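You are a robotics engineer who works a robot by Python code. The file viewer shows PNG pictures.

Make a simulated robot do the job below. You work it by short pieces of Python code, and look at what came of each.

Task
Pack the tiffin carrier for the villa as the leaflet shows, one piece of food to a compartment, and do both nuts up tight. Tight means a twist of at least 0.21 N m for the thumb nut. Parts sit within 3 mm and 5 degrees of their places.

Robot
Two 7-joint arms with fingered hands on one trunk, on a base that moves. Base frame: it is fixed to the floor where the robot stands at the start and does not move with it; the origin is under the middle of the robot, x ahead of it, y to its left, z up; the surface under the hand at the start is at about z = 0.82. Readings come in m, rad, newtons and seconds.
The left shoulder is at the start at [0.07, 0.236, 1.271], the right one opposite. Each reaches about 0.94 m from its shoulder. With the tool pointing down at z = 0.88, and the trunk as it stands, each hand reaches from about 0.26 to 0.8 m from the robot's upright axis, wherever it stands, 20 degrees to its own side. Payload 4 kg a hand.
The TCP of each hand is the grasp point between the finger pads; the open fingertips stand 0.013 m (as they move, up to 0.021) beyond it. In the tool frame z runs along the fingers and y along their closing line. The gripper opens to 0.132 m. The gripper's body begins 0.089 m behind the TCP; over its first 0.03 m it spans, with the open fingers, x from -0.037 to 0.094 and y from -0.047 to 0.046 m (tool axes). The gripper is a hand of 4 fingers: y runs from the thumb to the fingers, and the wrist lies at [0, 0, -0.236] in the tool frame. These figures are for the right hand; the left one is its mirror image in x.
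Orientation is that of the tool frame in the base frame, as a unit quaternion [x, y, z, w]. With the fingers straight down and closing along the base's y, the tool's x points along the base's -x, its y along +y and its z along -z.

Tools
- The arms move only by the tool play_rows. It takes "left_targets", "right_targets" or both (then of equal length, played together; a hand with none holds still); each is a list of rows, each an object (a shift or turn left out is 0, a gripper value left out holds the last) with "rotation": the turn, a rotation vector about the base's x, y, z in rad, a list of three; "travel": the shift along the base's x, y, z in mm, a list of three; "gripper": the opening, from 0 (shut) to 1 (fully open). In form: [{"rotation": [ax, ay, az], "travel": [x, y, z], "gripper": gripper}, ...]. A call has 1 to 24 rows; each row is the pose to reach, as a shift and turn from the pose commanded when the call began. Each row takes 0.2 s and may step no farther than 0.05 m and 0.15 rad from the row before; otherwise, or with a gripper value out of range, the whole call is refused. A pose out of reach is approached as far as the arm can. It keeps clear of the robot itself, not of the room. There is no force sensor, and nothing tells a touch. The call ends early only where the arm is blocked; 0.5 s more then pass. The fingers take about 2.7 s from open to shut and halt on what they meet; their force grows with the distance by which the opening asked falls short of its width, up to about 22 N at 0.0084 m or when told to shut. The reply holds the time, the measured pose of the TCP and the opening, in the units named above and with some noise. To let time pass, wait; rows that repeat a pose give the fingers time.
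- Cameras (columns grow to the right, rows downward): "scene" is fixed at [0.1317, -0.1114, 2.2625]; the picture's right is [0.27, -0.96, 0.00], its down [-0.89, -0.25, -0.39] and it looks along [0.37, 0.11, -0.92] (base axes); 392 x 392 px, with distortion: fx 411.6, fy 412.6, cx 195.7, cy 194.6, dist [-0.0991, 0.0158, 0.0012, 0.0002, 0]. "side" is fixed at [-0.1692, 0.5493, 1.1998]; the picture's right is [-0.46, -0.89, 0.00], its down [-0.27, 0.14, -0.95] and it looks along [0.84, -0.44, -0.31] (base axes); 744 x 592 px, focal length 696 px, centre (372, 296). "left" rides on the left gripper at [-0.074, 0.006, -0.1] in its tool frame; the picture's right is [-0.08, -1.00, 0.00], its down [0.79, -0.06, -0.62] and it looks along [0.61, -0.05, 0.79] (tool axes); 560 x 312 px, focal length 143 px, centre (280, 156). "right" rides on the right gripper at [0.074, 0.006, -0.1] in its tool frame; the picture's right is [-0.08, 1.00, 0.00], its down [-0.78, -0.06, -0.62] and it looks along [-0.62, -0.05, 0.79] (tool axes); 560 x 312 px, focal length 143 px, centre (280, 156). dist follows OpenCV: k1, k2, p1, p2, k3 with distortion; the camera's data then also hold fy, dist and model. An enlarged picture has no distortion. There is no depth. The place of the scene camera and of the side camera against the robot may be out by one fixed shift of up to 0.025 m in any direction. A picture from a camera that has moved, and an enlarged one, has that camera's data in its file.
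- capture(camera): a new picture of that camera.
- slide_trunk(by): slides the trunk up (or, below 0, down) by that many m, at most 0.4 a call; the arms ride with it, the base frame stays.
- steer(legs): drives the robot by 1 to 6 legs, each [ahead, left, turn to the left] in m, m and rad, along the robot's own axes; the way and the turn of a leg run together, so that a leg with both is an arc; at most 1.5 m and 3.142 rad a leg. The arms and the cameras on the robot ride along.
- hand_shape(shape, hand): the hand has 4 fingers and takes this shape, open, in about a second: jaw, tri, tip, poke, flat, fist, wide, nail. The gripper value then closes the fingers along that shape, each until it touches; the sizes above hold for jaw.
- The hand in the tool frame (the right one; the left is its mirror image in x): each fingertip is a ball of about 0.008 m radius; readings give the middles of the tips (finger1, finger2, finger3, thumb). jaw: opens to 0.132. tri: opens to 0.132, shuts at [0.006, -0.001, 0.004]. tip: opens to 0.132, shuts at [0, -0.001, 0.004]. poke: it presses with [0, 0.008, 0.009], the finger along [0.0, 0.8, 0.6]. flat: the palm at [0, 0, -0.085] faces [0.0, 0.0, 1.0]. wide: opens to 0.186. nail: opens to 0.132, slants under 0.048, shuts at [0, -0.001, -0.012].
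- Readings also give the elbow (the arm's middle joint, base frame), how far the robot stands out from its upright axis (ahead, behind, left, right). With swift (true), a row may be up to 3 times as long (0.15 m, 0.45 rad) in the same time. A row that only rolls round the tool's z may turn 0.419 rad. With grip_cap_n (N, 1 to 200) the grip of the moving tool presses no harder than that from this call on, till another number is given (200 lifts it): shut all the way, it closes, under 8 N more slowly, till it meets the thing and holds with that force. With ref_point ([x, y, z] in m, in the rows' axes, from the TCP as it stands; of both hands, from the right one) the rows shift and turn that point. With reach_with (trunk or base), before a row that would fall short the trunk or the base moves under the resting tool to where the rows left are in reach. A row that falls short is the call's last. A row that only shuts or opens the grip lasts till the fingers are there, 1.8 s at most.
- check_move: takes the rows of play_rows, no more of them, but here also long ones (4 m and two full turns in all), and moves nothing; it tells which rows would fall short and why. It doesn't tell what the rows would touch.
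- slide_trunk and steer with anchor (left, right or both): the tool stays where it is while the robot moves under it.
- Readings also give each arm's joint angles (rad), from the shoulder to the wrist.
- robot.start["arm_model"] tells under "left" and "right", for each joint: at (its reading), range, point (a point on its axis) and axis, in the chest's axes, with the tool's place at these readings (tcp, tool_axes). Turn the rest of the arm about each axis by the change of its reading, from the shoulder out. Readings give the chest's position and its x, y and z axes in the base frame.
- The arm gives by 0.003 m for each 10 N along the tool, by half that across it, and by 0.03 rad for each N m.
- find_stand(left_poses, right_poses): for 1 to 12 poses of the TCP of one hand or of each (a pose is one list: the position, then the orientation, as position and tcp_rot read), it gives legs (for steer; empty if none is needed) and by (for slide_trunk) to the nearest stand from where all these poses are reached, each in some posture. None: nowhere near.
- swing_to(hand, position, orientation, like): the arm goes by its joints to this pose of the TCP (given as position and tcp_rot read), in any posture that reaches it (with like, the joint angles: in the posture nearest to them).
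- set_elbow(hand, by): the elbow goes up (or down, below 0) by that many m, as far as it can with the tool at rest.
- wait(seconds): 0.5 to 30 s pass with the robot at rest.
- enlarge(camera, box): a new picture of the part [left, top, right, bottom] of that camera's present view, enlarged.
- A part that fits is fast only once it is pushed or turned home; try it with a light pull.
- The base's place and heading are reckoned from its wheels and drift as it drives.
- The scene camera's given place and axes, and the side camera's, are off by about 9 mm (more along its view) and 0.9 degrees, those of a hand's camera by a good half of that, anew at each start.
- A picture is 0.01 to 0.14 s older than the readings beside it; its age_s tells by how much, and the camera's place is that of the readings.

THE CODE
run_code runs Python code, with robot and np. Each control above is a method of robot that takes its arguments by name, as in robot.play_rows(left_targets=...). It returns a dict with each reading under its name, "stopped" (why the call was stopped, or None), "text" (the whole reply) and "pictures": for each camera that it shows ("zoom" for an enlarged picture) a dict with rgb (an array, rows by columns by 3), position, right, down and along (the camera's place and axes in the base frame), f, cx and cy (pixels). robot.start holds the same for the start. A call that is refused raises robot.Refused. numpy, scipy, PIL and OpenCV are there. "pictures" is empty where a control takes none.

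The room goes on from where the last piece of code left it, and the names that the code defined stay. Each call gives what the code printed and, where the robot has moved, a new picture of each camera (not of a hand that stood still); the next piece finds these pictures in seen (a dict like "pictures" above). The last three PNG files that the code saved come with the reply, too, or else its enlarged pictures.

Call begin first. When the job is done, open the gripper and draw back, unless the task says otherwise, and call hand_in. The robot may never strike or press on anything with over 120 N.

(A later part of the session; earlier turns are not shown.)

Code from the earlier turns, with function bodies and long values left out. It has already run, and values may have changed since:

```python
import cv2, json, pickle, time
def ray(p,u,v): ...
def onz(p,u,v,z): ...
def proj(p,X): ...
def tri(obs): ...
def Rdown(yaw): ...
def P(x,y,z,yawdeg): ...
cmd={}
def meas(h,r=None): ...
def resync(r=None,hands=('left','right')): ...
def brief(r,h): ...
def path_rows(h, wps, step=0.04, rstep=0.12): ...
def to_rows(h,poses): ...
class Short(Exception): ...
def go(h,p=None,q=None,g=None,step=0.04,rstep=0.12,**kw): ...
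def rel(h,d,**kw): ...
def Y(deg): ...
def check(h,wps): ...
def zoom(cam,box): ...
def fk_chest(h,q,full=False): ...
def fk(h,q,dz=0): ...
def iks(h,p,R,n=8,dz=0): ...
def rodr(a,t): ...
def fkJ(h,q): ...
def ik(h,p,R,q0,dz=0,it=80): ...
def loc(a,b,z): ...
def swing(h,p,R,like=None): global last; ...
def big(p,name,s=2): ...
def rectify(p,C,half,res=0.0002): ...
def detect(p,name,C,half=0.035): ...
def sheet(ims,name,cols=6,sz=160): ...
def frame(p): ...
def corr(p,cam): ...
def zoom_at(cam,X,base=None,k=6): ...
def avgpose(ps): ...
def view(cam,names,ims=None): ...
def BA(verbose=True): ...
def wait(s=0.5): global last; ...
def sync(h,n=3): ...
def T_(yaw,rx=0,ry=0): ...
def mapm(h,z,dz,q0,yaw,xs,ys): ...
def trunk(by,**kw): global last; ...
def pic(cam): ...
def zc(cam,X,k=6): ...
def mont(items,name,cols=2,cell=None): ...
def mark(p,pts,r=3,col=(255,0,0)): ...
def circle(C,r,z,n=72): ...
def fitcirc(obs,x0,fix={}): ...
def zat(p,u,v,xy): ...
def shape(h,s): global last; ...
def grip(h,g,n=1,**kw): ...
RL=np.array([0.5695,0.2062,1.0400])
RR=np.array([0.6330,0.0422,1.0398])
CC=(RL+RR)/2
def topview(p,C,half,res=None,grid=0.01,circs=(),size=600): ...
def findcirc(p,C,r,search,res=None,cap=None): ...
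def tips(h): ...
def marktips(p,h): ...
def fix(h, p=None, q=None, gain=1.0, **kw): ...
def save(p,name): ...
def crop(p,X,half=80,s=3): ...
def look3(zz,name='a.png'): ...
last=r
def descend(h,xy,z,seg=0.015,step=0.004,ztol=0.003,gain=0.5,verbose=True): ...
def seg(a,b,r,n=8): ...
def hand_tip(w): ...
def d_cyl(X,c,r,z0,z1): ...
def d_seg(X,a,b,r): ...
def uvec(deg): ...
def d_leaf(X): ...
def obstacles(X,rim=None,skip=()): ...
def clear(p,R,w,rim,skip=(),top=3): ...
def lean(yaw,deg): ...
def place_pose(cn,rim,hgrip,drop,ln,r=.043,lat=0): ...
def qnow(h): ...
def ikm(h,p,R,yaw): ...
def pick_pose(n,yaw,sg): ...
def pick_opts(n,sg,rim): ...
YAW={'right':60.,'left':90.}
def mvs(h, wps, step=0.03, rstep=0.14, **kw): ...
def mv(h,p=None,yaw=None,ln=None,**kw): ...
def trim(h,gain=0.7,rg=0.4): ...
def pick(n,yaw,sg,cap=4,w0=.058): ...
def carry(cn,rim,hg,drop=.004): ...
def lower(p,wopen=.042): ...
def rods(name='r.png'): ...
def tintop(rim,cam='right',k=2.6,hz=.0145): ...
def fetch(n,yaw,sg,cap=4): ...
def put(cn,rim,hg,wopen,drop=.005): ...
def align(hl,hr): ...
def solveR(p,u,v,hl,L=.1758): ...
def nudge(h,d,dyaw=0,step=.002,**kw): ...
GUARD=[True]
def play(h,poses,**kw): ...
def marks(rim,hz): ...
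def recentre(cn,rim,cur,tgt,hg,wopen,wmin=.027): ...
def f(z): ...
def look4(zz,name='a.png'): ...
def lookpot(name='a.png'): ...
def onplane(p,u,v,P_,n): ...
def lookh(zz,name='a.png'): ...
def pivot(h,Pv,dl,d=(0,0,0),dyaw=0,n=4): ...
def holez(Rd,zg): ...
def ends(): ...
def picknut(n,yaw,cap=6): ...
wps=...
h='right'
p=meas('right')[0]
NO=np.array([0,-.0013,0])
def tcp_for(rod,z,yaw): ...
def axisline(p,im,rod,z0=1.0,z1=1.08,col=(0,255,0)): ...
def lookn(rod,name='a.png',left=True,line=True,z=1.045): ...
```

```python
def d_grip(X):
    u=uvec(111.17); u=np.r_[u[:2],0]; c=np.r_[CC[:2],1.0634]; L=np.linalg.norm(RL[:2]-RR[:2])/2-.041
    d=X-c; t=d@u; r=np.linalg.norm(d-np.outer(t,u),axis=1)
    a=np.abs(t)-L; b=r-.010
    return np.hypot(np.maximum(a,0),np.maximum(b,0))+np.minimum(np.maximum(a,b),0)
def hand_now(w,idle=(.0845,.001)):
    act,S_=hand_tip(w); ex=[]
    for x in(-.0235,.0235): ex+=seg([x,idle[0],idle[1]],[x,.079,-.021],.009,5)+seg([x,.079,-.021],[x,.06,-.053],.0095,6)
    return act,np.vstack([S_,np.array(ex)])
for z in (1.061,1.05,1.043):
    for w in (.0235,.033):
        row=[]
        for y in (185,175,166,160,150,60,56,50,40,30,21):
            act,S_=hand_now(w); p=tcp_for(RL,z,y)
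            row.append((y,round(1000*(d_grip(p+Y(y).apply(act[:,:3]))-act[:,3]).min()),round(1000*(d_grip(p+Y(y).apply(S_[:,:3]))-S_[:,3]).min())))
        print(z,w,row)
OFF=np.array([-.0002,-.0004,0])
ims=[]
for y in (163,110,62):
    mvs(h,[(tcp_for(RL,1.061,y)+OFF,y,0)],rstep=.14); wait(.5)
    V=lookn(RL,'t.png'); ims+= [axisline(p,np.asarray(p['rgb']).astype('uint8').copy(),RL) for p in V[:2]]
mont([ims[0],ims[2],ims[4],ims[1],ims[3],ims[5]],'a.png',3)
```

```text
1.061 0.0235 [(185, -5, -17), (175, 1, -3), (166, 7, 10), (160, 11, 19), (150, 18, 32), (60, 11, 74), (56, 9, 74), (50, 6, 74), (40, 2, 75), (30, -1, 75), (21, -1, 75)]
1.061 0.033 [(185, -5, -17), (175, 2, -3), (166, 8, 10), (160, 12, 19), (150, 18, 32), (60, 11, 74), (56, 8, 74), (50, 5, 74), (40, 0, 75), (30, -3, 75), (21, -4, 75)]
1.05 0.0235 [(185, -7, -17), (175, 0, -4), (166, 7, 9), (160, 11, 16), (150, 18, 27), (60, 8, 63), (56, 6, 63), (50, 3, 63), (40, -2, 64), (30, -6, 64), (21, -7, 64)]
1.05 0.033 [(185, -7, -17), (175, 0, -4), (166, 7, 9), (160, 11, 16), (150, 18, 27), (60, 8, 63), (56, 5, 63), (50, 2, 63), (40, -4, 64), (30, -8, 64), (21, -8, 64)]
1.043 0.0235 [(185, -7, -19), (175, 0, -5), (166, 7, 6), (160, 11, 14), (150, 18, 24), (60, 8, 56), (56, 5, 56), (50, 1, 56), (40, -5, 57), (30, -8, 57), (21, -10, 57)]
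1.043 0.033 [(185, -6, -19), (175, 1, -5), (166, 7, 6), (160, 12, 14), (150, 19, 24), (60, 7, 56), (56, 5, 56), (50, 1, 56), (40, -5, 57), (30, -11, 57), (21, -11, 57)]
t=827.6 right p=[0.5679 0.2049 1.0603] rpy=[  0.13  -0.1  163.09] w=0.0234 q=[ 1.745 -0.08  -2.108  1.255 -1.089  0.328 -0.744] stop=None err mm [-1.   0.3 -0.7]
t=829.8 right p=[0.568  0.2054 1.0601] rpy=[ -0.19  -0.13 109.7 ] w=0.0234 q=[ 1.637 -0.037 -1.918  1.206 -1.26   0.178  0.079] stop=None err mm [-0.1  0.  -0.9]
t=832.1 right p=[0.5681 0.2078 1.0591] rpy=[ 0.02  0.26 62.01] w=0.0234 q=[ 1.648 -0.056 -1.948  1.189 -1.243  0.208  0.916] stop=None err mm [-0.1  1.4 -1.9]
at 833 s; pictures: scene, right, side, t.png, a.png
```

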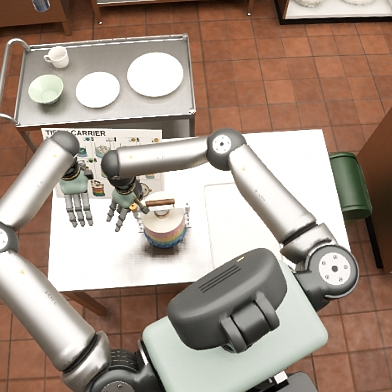

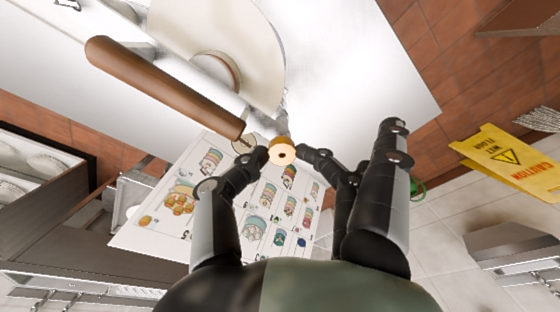

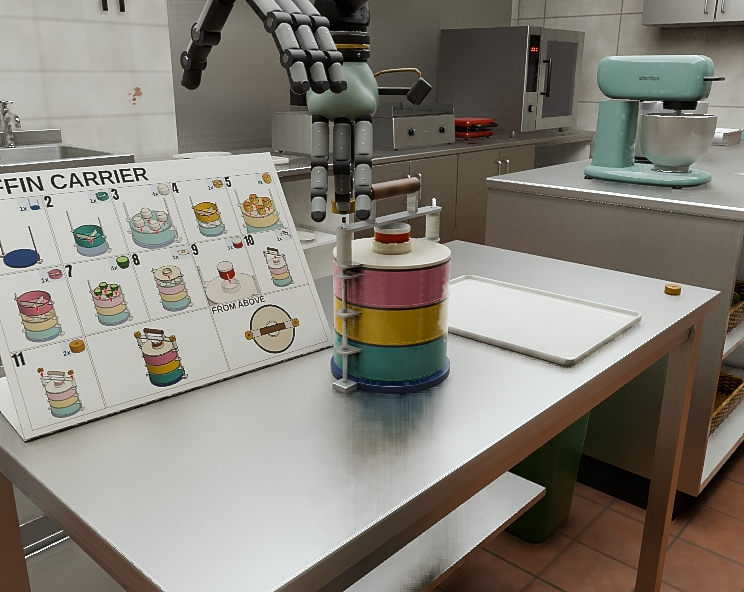

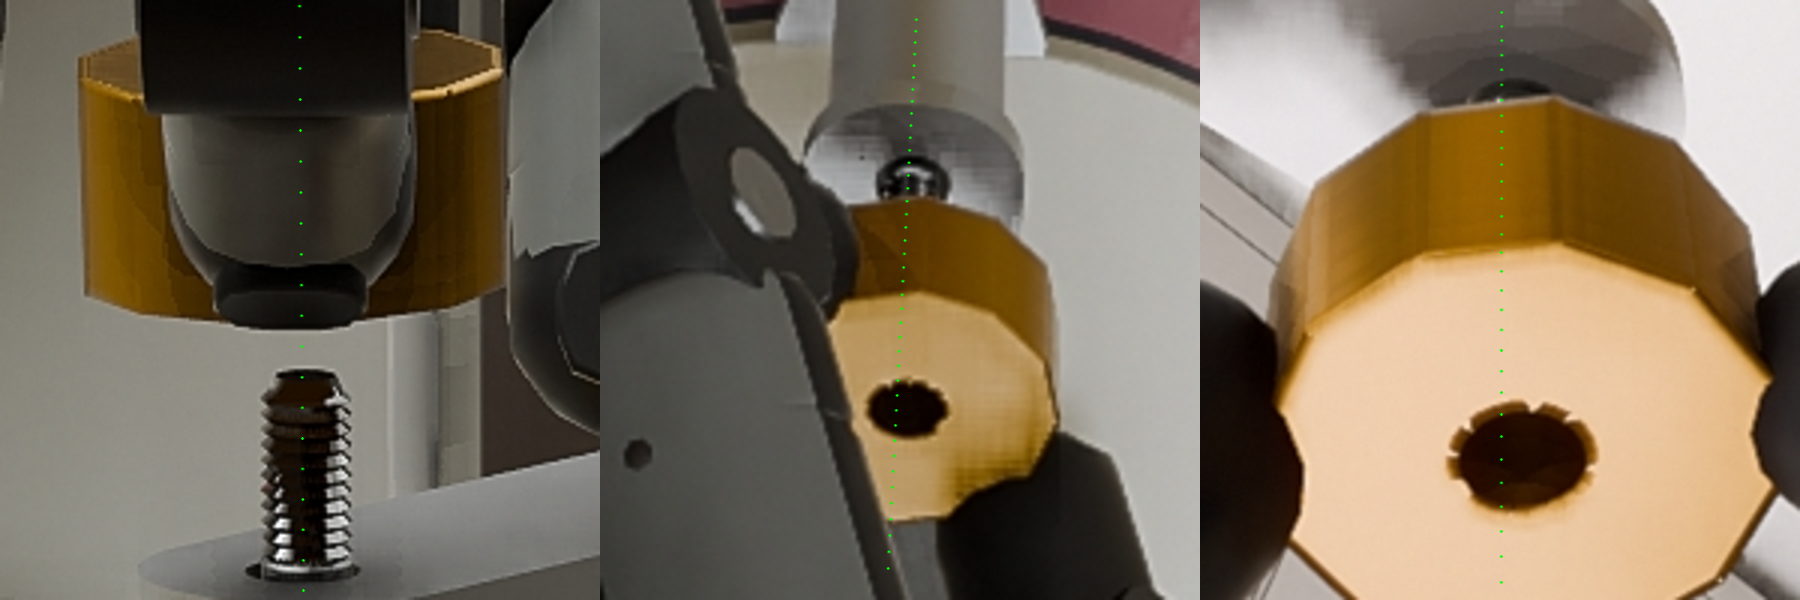

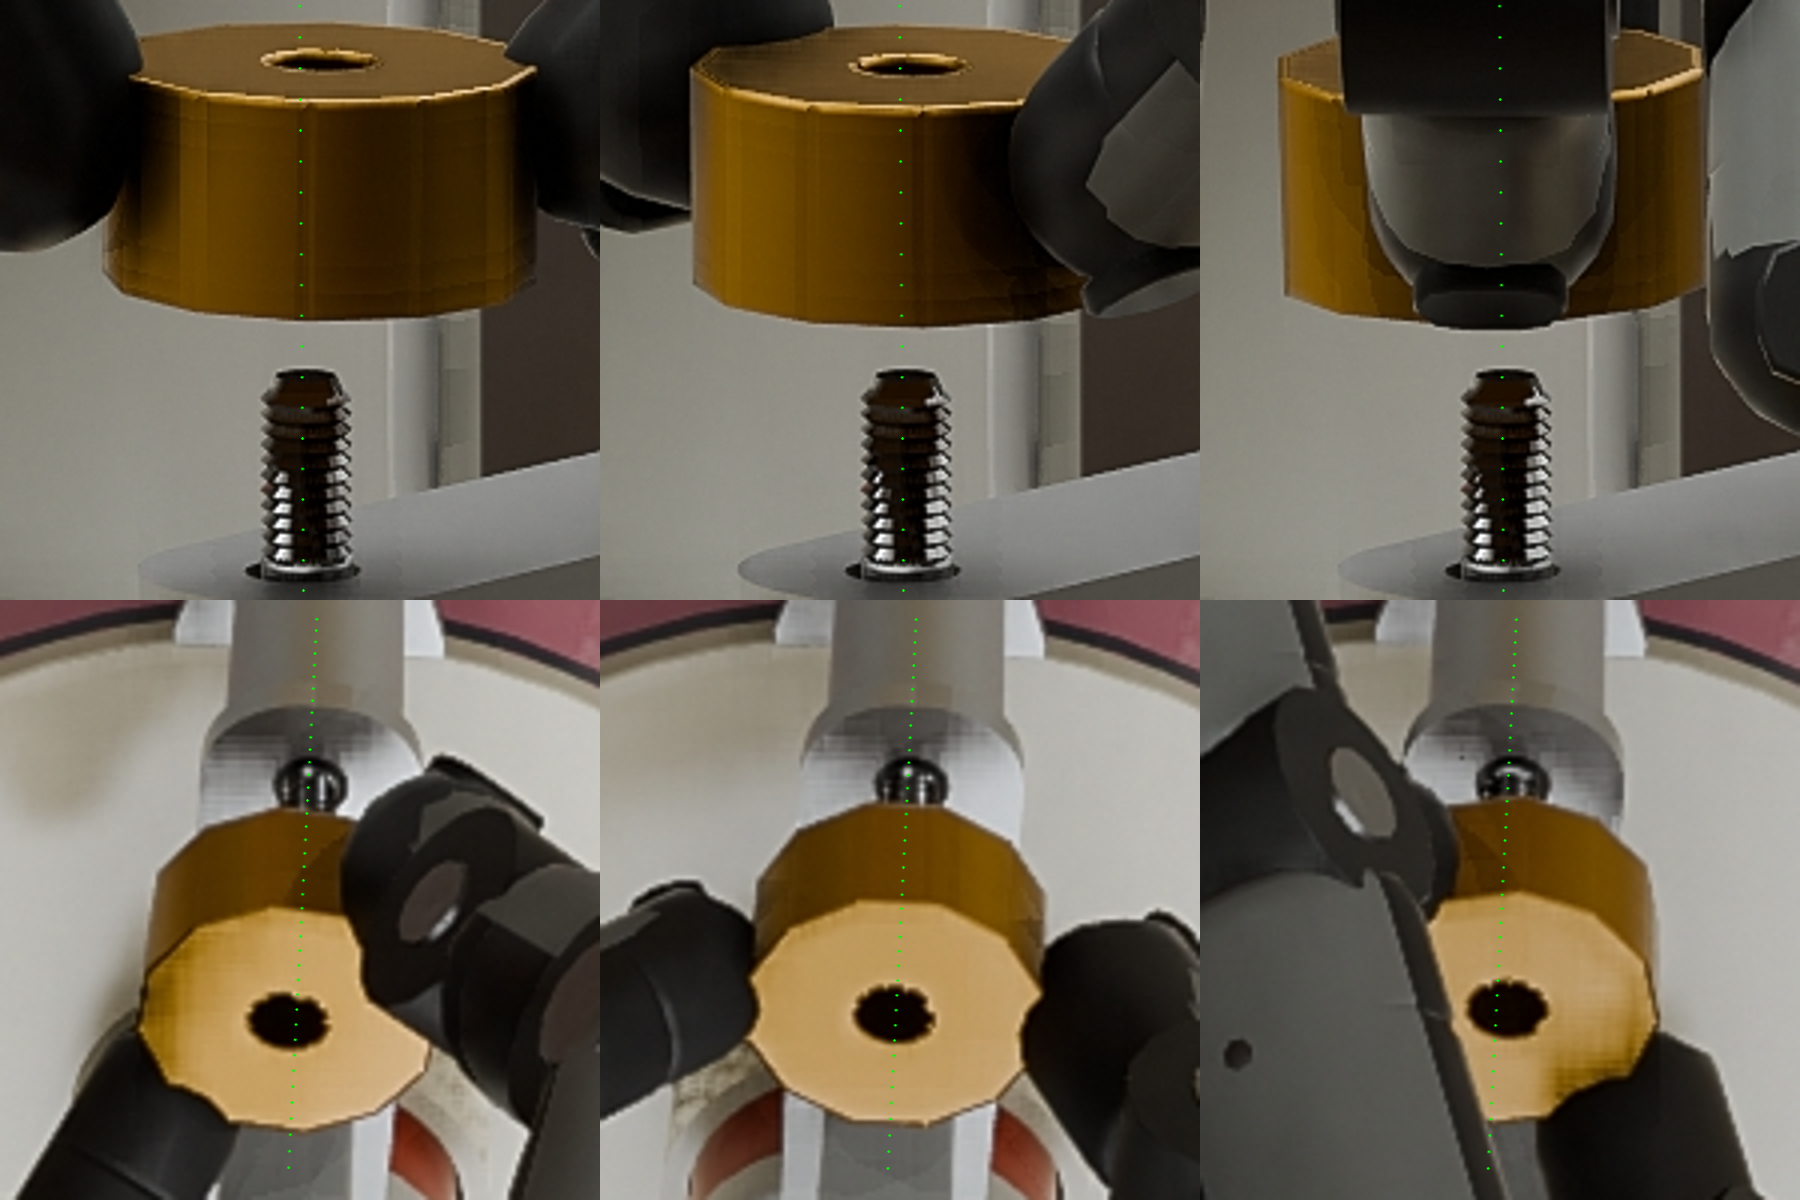

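```python
NO=np.array([-.0011,-.0009,0]); OFF=np.array([-.0003,.0002,0])
def gold(p):
    im=np.asarray(p['rgb']).astype('uint8'); hsv=cv2.cvtColor(im,cv2.COLOR_RGB2HSV)
    m=((hsv[...,0]>=12)&(hsv[...,0]<=28)&(hsv[...,1]>150)&(hsv[...,2]>22)).astype('uint8')
    m=cv2.morphologyEx(m,cv2.MORPH_OPEN,np.ones((3,3)))
    n,l,st,_=cv2.connectedComponentsWithStats(m)
    if n<2: return m*0
    return (l==1+np.argmax(st[1:,4])).astype('uint8')
def nut_side(p,rod):
    m=gold(p); u0,v0=proj(p,np.r_[rod[:2],1.04])[0]
    d=np.array(p['position'])[:2]-rod[:2]; d/=np.linalg.norm(d)
    s=np.linalg.norm(proj(p,np.r_[rod[:2]+.001*np.array([-d[1],d[0]]),1.04])[0]-[u0,v0])
    cols=range(int(u0-3.5*s),int(u0+3.5*s)); vb=[np.nonzero(m[:,c])[0].max()+1 for c in cols if m[:,c].any()]
    if not vb: return None
    vb=np.mean(vb); zs=np.arange(1.0,1.1,.0001)
    vv=proj(p,np.c_[np.full(len(zs),rod[0]+.0136*d[0]),np.full(len(zs),rod[1]+.0136*d[1]),zs])[:,1]
    z=np.interp(-vb,-vv,zs)
    r0=int(vb-4.2*s); rows=m[r0:int(vb-3.0*s)]; c=[np.nonzero(r)[0] for r in rows if r.any()]
    L=np.mean([x.min() for x in c]); R_=np.mean([x.max()+1 for x in c])
    return dict(z=round(z*1000,2),x=round(((L+R_)/2-proj(p,np.r_[rod[:2],z])[0][0])/s,2),w=round((R_-L)/s,1))
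mvs(h,[(tcp_for(RL,1.061,y)+OFF,y,0) for y in (80,100,120,140,163)],rstep=.14,verbose=False)
mv(h,tcp_for(RL,1.058,163)+OFF); wait(.5)
V=lookn(RL); print(nut_side(V[0],RL))
```

```text
t=836.7 right p=[0.5708 0.2062 1.0571] rpy=[  0.23   0.03 162.75] w=0.0234 q=[ 1.791 -0.113 -2.204  1.264 -0.993  0.396 -0.681] stop=None err mm [ 0.8  1.  -0.9]
{'z': np.float64(1043.22), 'x': np.float64(-0.53), 'w': np.float64(26.8)}
at 837 s; pictures: scene, right, side, a.png
```

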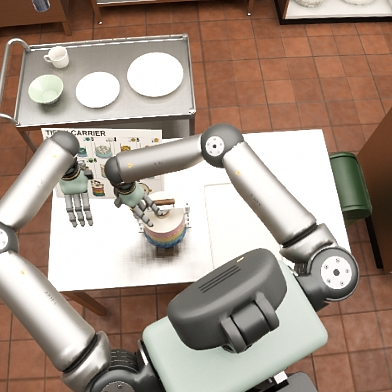

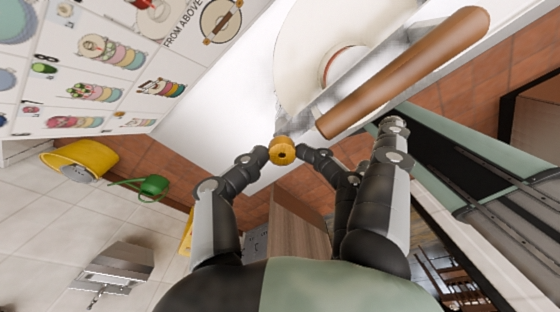

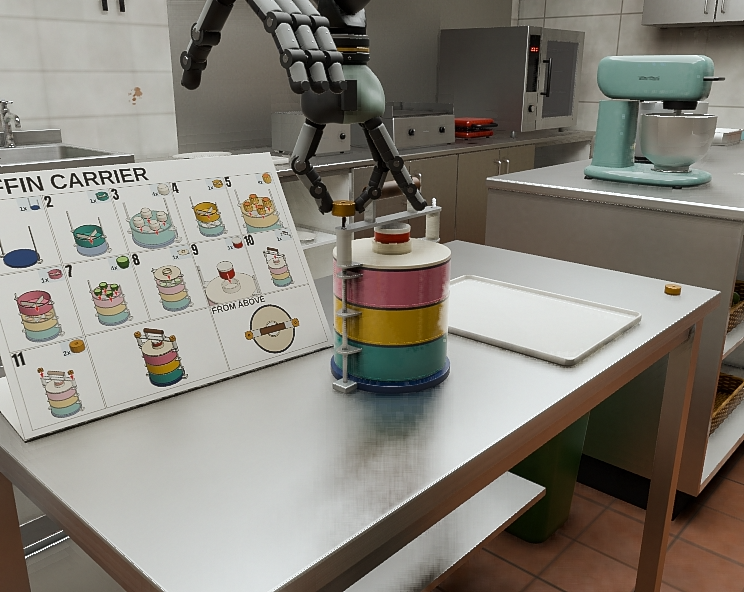

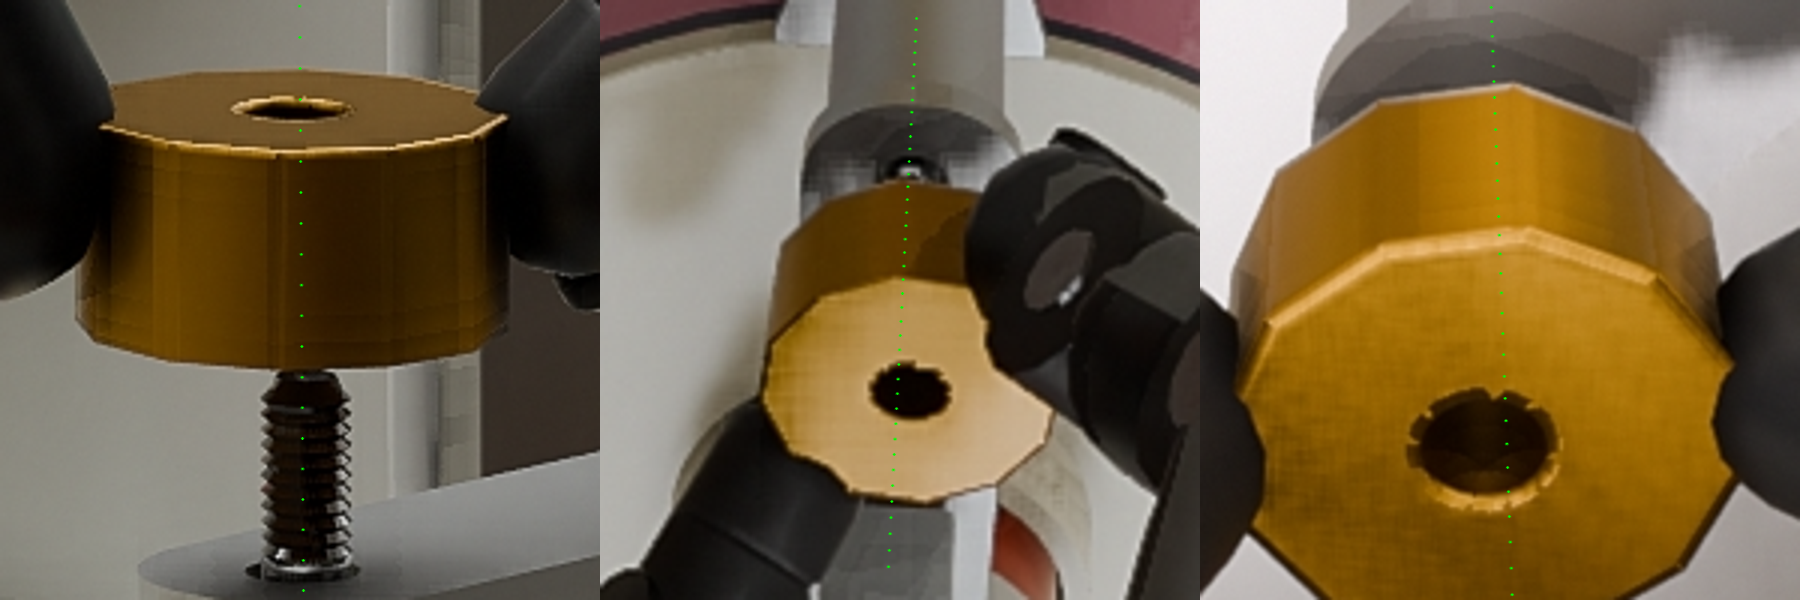

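```python
def ns(rod):
    X=np.r_[rod[:2],1.045]; p=crop(zc('side',X),X,100,3); r=nut_side(p,rod)
    return (None if r is None else {k:float(v) for k,v in r.items()}),p
nudge(h,[-.6,-.5,-1.5],verbose=False); r,p=ns(RL); print(cmd[h][0],meas(h)[0],r)
nudge(h,[0,0,-1],verbose=False); r,p=ns(RL); print(cmd[h][0],meas(h)[0],r)
V=lookn(RL)
```

```text
[0.5694 0.2047 1.0565] [0.5694 0.2051 1.0567] {'z': 1042.77, 'x': -0.01, 'w': 26.7}
[0.5694 0.2047 1.0555] [0.5681 0.2045 1.0553] {'z': 1041.43, 'x': 0.61, 'w': 26.7}
at 838 s; pictures: scene, side, a.png
```

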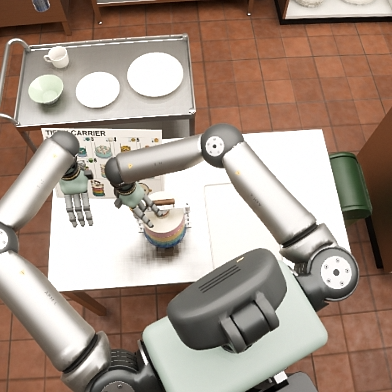

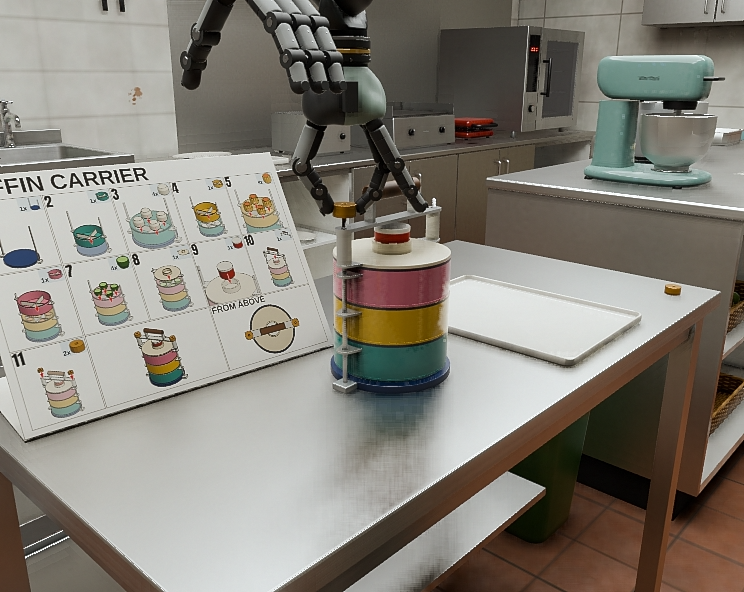

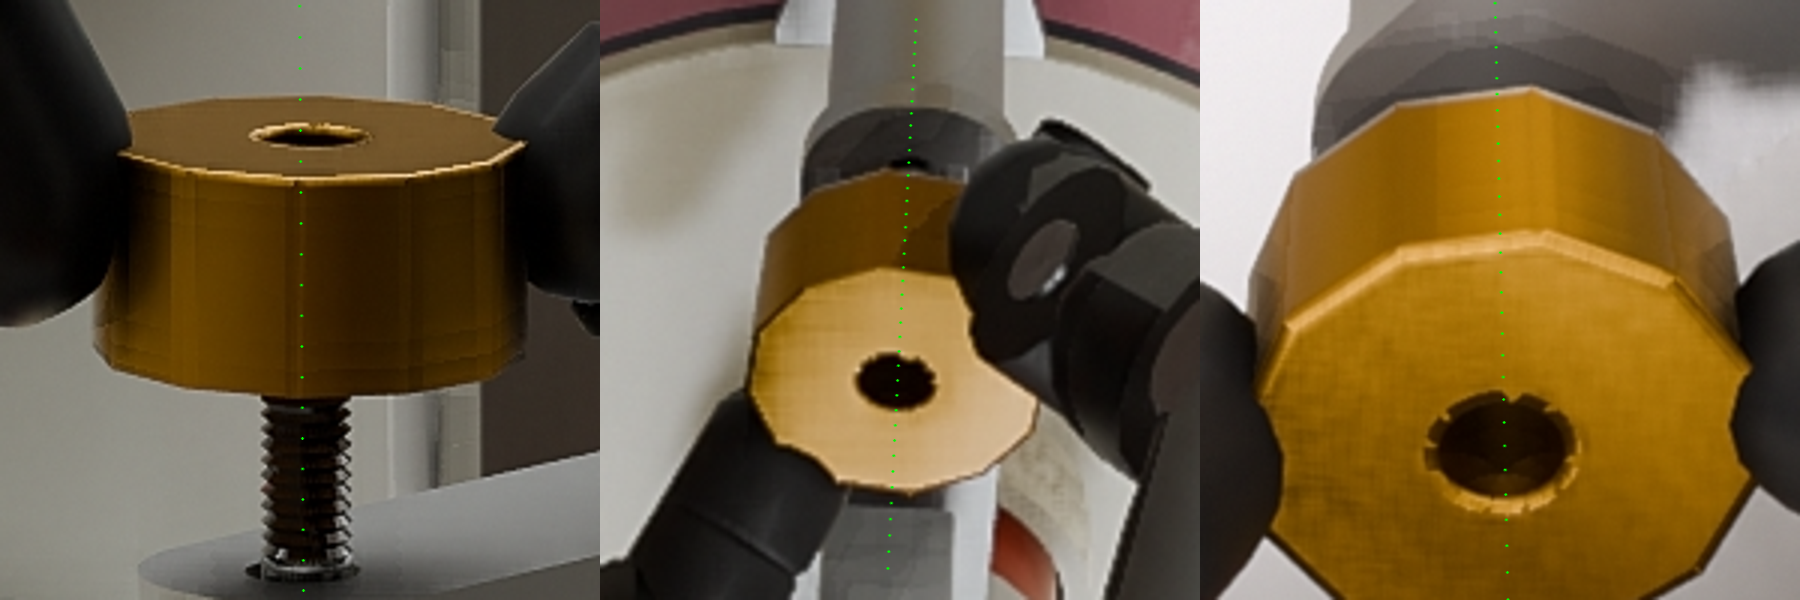

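```python
zprev=1041.43
nudge(h,[.2,.2,-1],verbose=False); r,p=ns(RL); print(cmd[h][0],meas(h)[0],r); zprev=r['z']
for i in range(3):
    nudge(h,[0,0,-1],verbose=False); r,p=ns(RL); print(cmd[h][0],meas(h)[0],r,last['right_fingertips'][1::2])
    if zprev-r['z']<.3: break
    zprev=r['z']
V=lookn(RL)
```

```text
[0.5696 0.2049 1.0545] [0.5696 0.2043 1.0543] {'z': 1040.77, 'x': 0.88, 'w': 26.7}
[0.5696 0.2049 1.0535] [0.5694 0.2058 1.0533] {'z': 1039.34, 'x': 0.66, 'w': 26.7} [[0.0, 0.0184, 0.0046], [0.0, -0.0209, 0.0027]]
[0.5696 0.2049 1.0525] [0.569  0.2065 1.0519] {'z': 1038.2, 'x': 0.84, 'w': 26.7} [[0.0, 0.0184, 0.0046], [0.0, -0.0209, 0.0027]]
[0.5696 0.2049 1.0515] [0.5704 0.2057 1.0512] {'z': 1037.21, 'x': 0.56, 'w': 26.6} [[0.0, 0.0184, 0.0046], [0.0, -0.0209, 0.0027]]
at 840 s; pictures: scene, right, side, a.png
```

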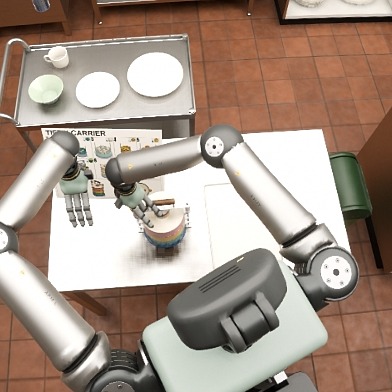

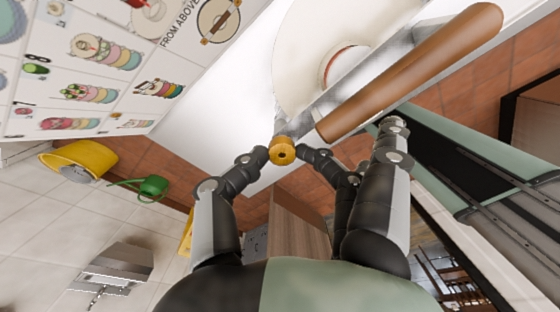

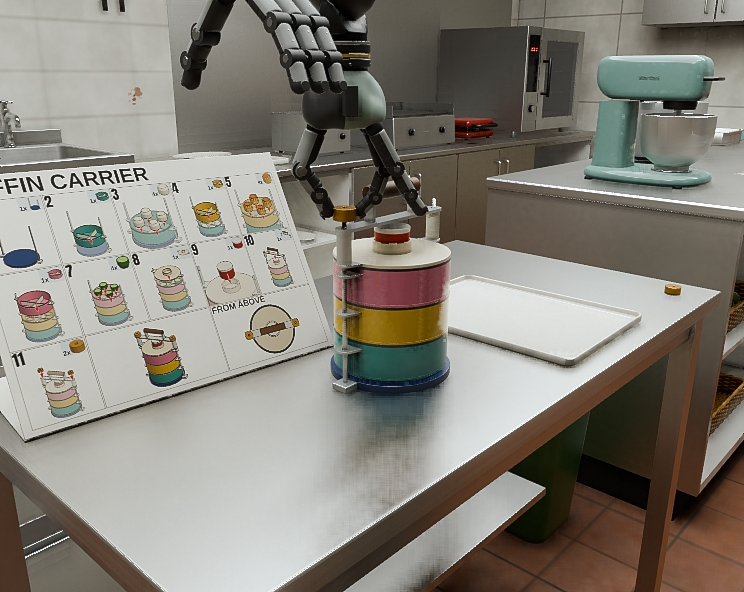

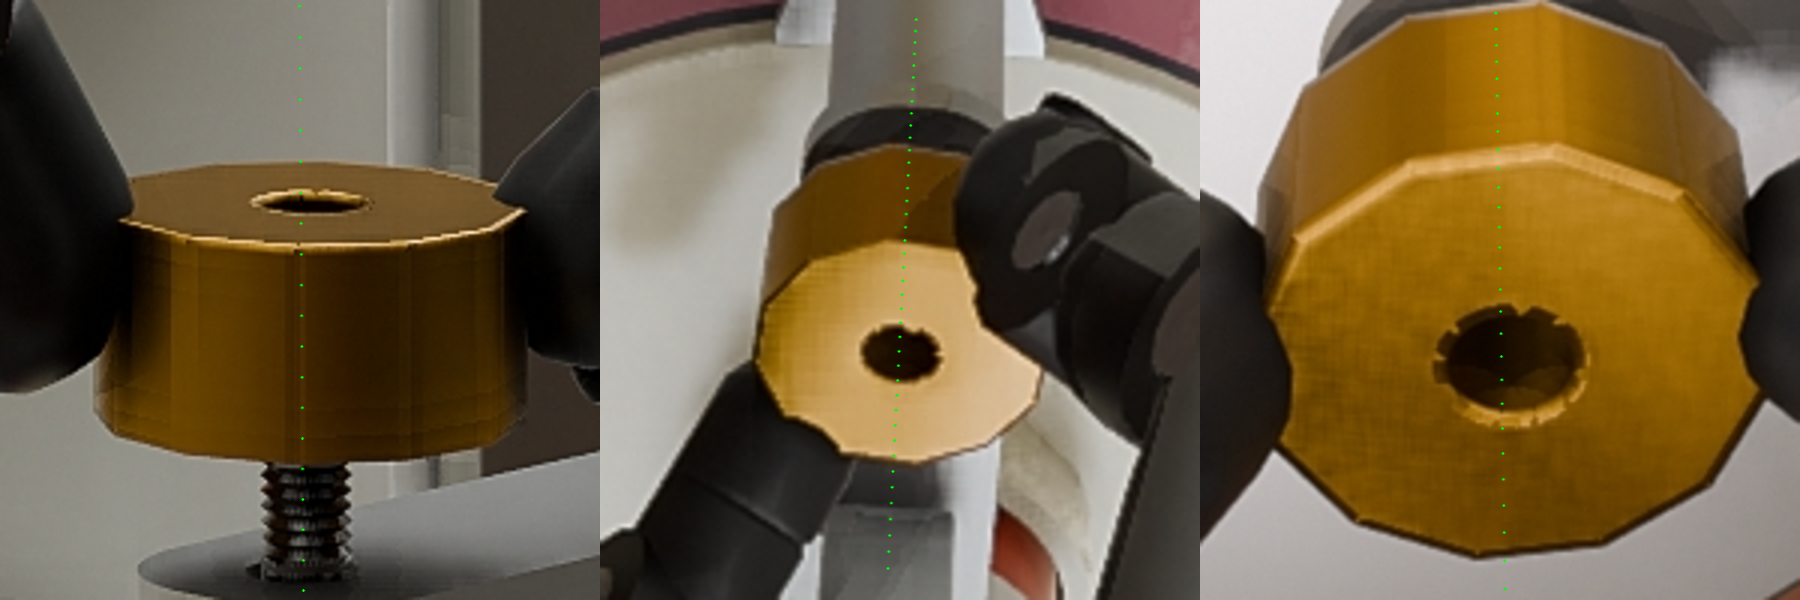

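```python
zprev=r['z']
for i in range(7):
    nudge(h,[0,0,-1],verbose=False); r,p=ns(RL); print(cmd[h][0],meas(h)[0],r,last['right_fingertips'][1::2])
    if zprev-r['z']<.45: break
    zprev=r['z']
V=lookn(RL)
```

```text
[0.5696 0.2049 1.0505] [0.5701 0.2058 1.0507] {'z': 1036.51, 'x': 0.12, 'w': 26.6} [[0.0, 0.0184, 0.0046], [0.0, -0.0209, 0.0027]]
[0.5696 0.2049 1.0495] [0.5696 0.2056 1.0504] {'z': 1035.7, 'x': 0.16, 'w': 26.5} [[0.0, 0.0184, 0.0046], [0.0, -0.0209, 0.0027]]
[0.5696 0.2049 1.0485] [0.5689 0.2059 1.0486] {'z': 1034.59, 'x': 0.49, 'w': 26.5} [[0.0, 0.0184, 0.0046], [0.0, -0.0209, 0.0027]]
[0.5696 0.2049 1.0475] [0.5709 0.2068 1.0474] {'z': 1033.33, 'x': 0.37, 'w': 26.4} [[-0.0004, 0.0177, 0.0054], [0.0, -0.0209, 0.0027]]
[0.5696 0.2049 1.0465] [0.5701 0.2059 1.0467] {'z': 1031.86, 'x': 0.11, 'w': 26.3} [[-0.0001, 0.018, 0.0041], [0.0, -0.0209, 0.0027]]
[0.5696 0.2049 1.0455] [0.5698 0.2048 1.046 ] {'z': 1031.56, 'x': 0.29, 'w': 26.2} [[-0.0001, 0.018, 0.0041], [0.0, -0.0209, 0.0027]]
at 843 s; pictures: scene, right, side, a.png
```

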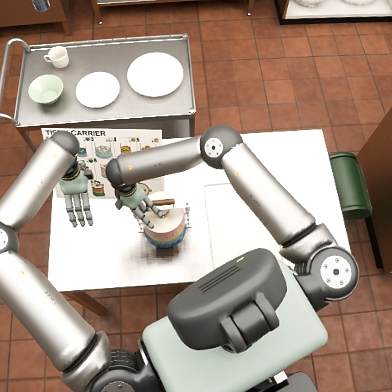

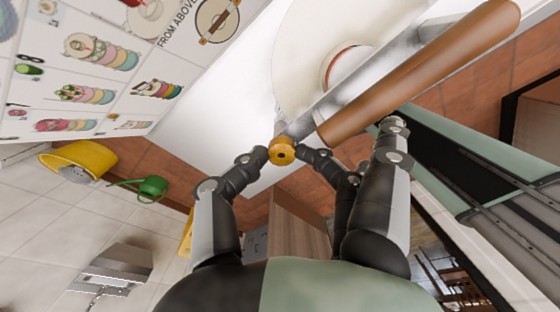

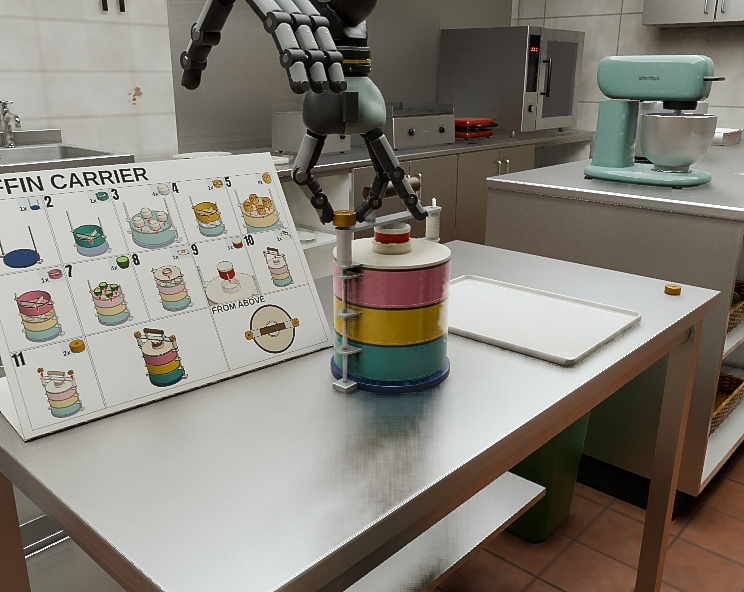

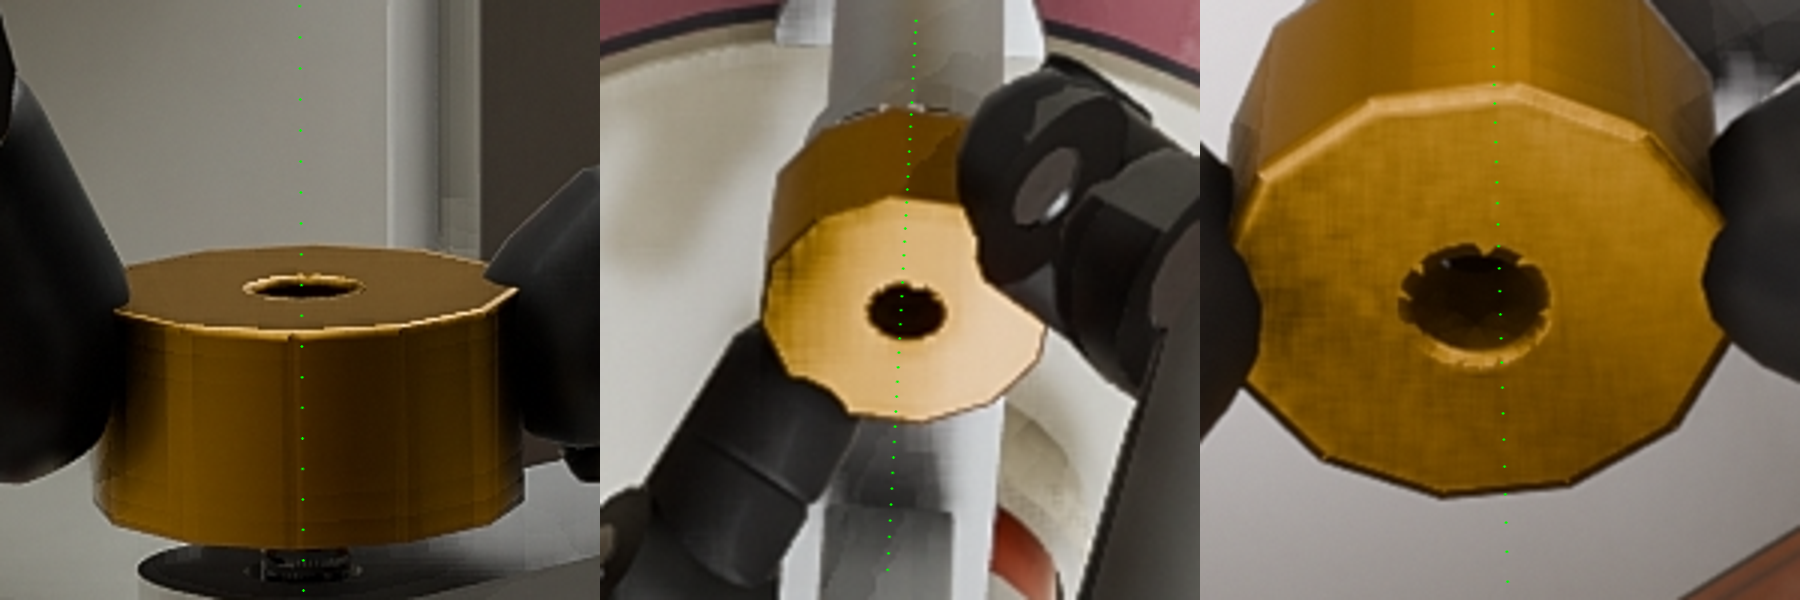

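```python
zprev=r['z']
for i in range(2):
    nudge(h,[0,0,-.8],verbose=False); r,p=ns(RL); print(cmd[h][0],meas(h)[0],r,last['right_fingertips'][1::2])
    if zprev-r['z']<.2: break
    zprev=r['z']
V=lookn(RL,z=1.038)
```

```text
[0.5696 0.2049 1.0447] [0.5697 0.2047 1.0457] {'z': 1030.92, 'x': 0.22, 'w': 26.3} [[-0.0001, 0.018, 0.0041], [0.0, -0.0209, 0.0027]]
[0.5696 0.2049 1.0439] [0.5699 0.2049 1.0455] {'z': 1030.91, 'x': 0.22, 'w': 26.3} [[-0.0001, 0.018, 0.0041], [0.0, -0.0209, 0.0027]]
at 844 s; pictures: scene, side, a.png
```

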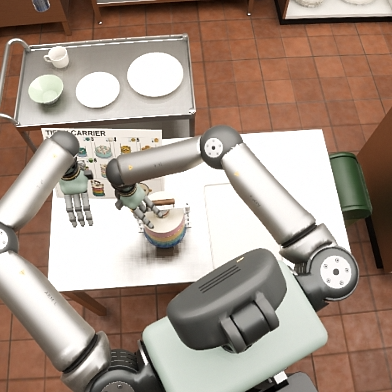

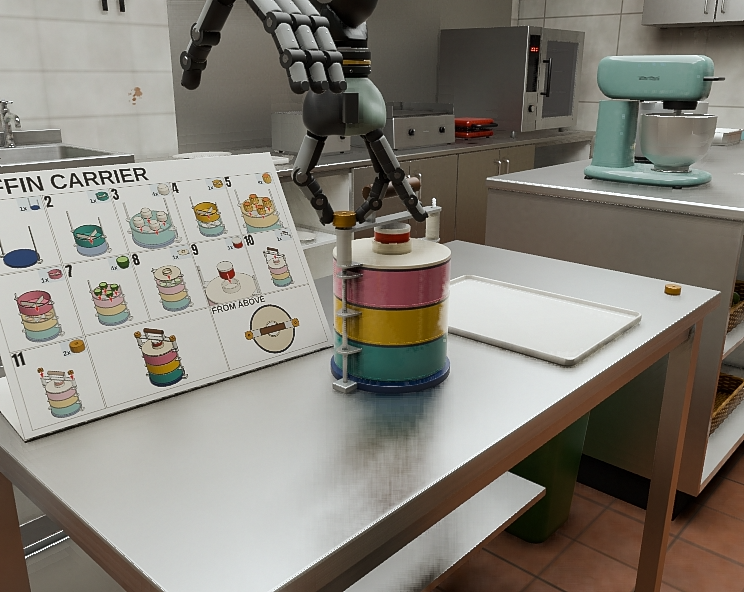

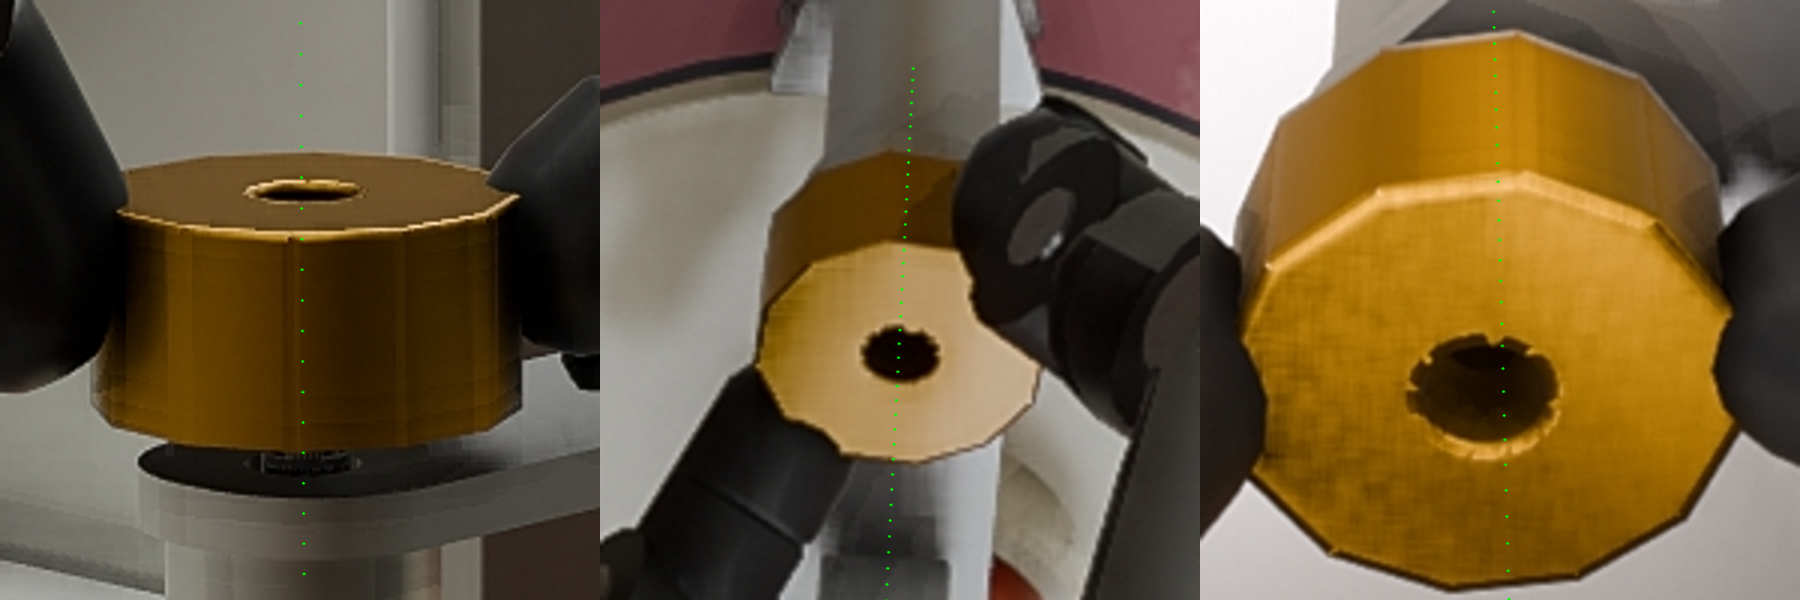

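```python
OFF=np.array([-.0006,0,0])
def turn(rod,y1,z1=None,dstep=7.5,**kw):
    y0=YAW[h]; z0=cmd[h][0][2]; z1=z0 if z1 is None else z1
    n=max(1,int(np.ceil(abs(y1-y0)/dstep)))
    poses=[(tcp_for(rod,z0+(z1-z0)*i/n,y0+(y1-y0)*i/n)+OFF,Y(y0+(y1-y0)*i/n),None) for i in range(1,n+1)]
    kw.setdefault('verbose',False)
    r=play(h,poses,**kw); YAW[h]=y1; return r
def yawm():
    x=meas(h)[1].apply([0,1,0]); return (np.degrees(np.arctan2(x[1],x[0]))-90)%360
print(tcp_for(RL,1.0445,163)+OFF, yawm())
turn(RL,118,1.0443); r,p1=ns(RL); print(meas(h)[0],yawm(),r,last['right_fingertips'][1::2])
turn(RL,60,1.0441); r,p2=ns(RL); print(meas(h)[0],yawm(),r,last['right_fingertips'][1::2])
mont([p1,p2],'b.png')
V=lookn(RL,z=1.038)
```

```text
[0.5697 0.205  1.0445] 162.75147461280966
[0.5693 0.2056 1.0433] 117.83649531373752 {'z': 1030.81, 'x': 0.09, 'w': 26.2} [[-0.0001, 0.018, 0.0041], [0.0, -0.0209, 0.0027]]
[0.5683 0.2063 1.0443] 59.74584012091805 None [[-0.0001, 0.018, 0.0041], [0.0, -0.0209, 0.0027]]
at 847 s; pictures: scene, right, side, b.png, a.png
```

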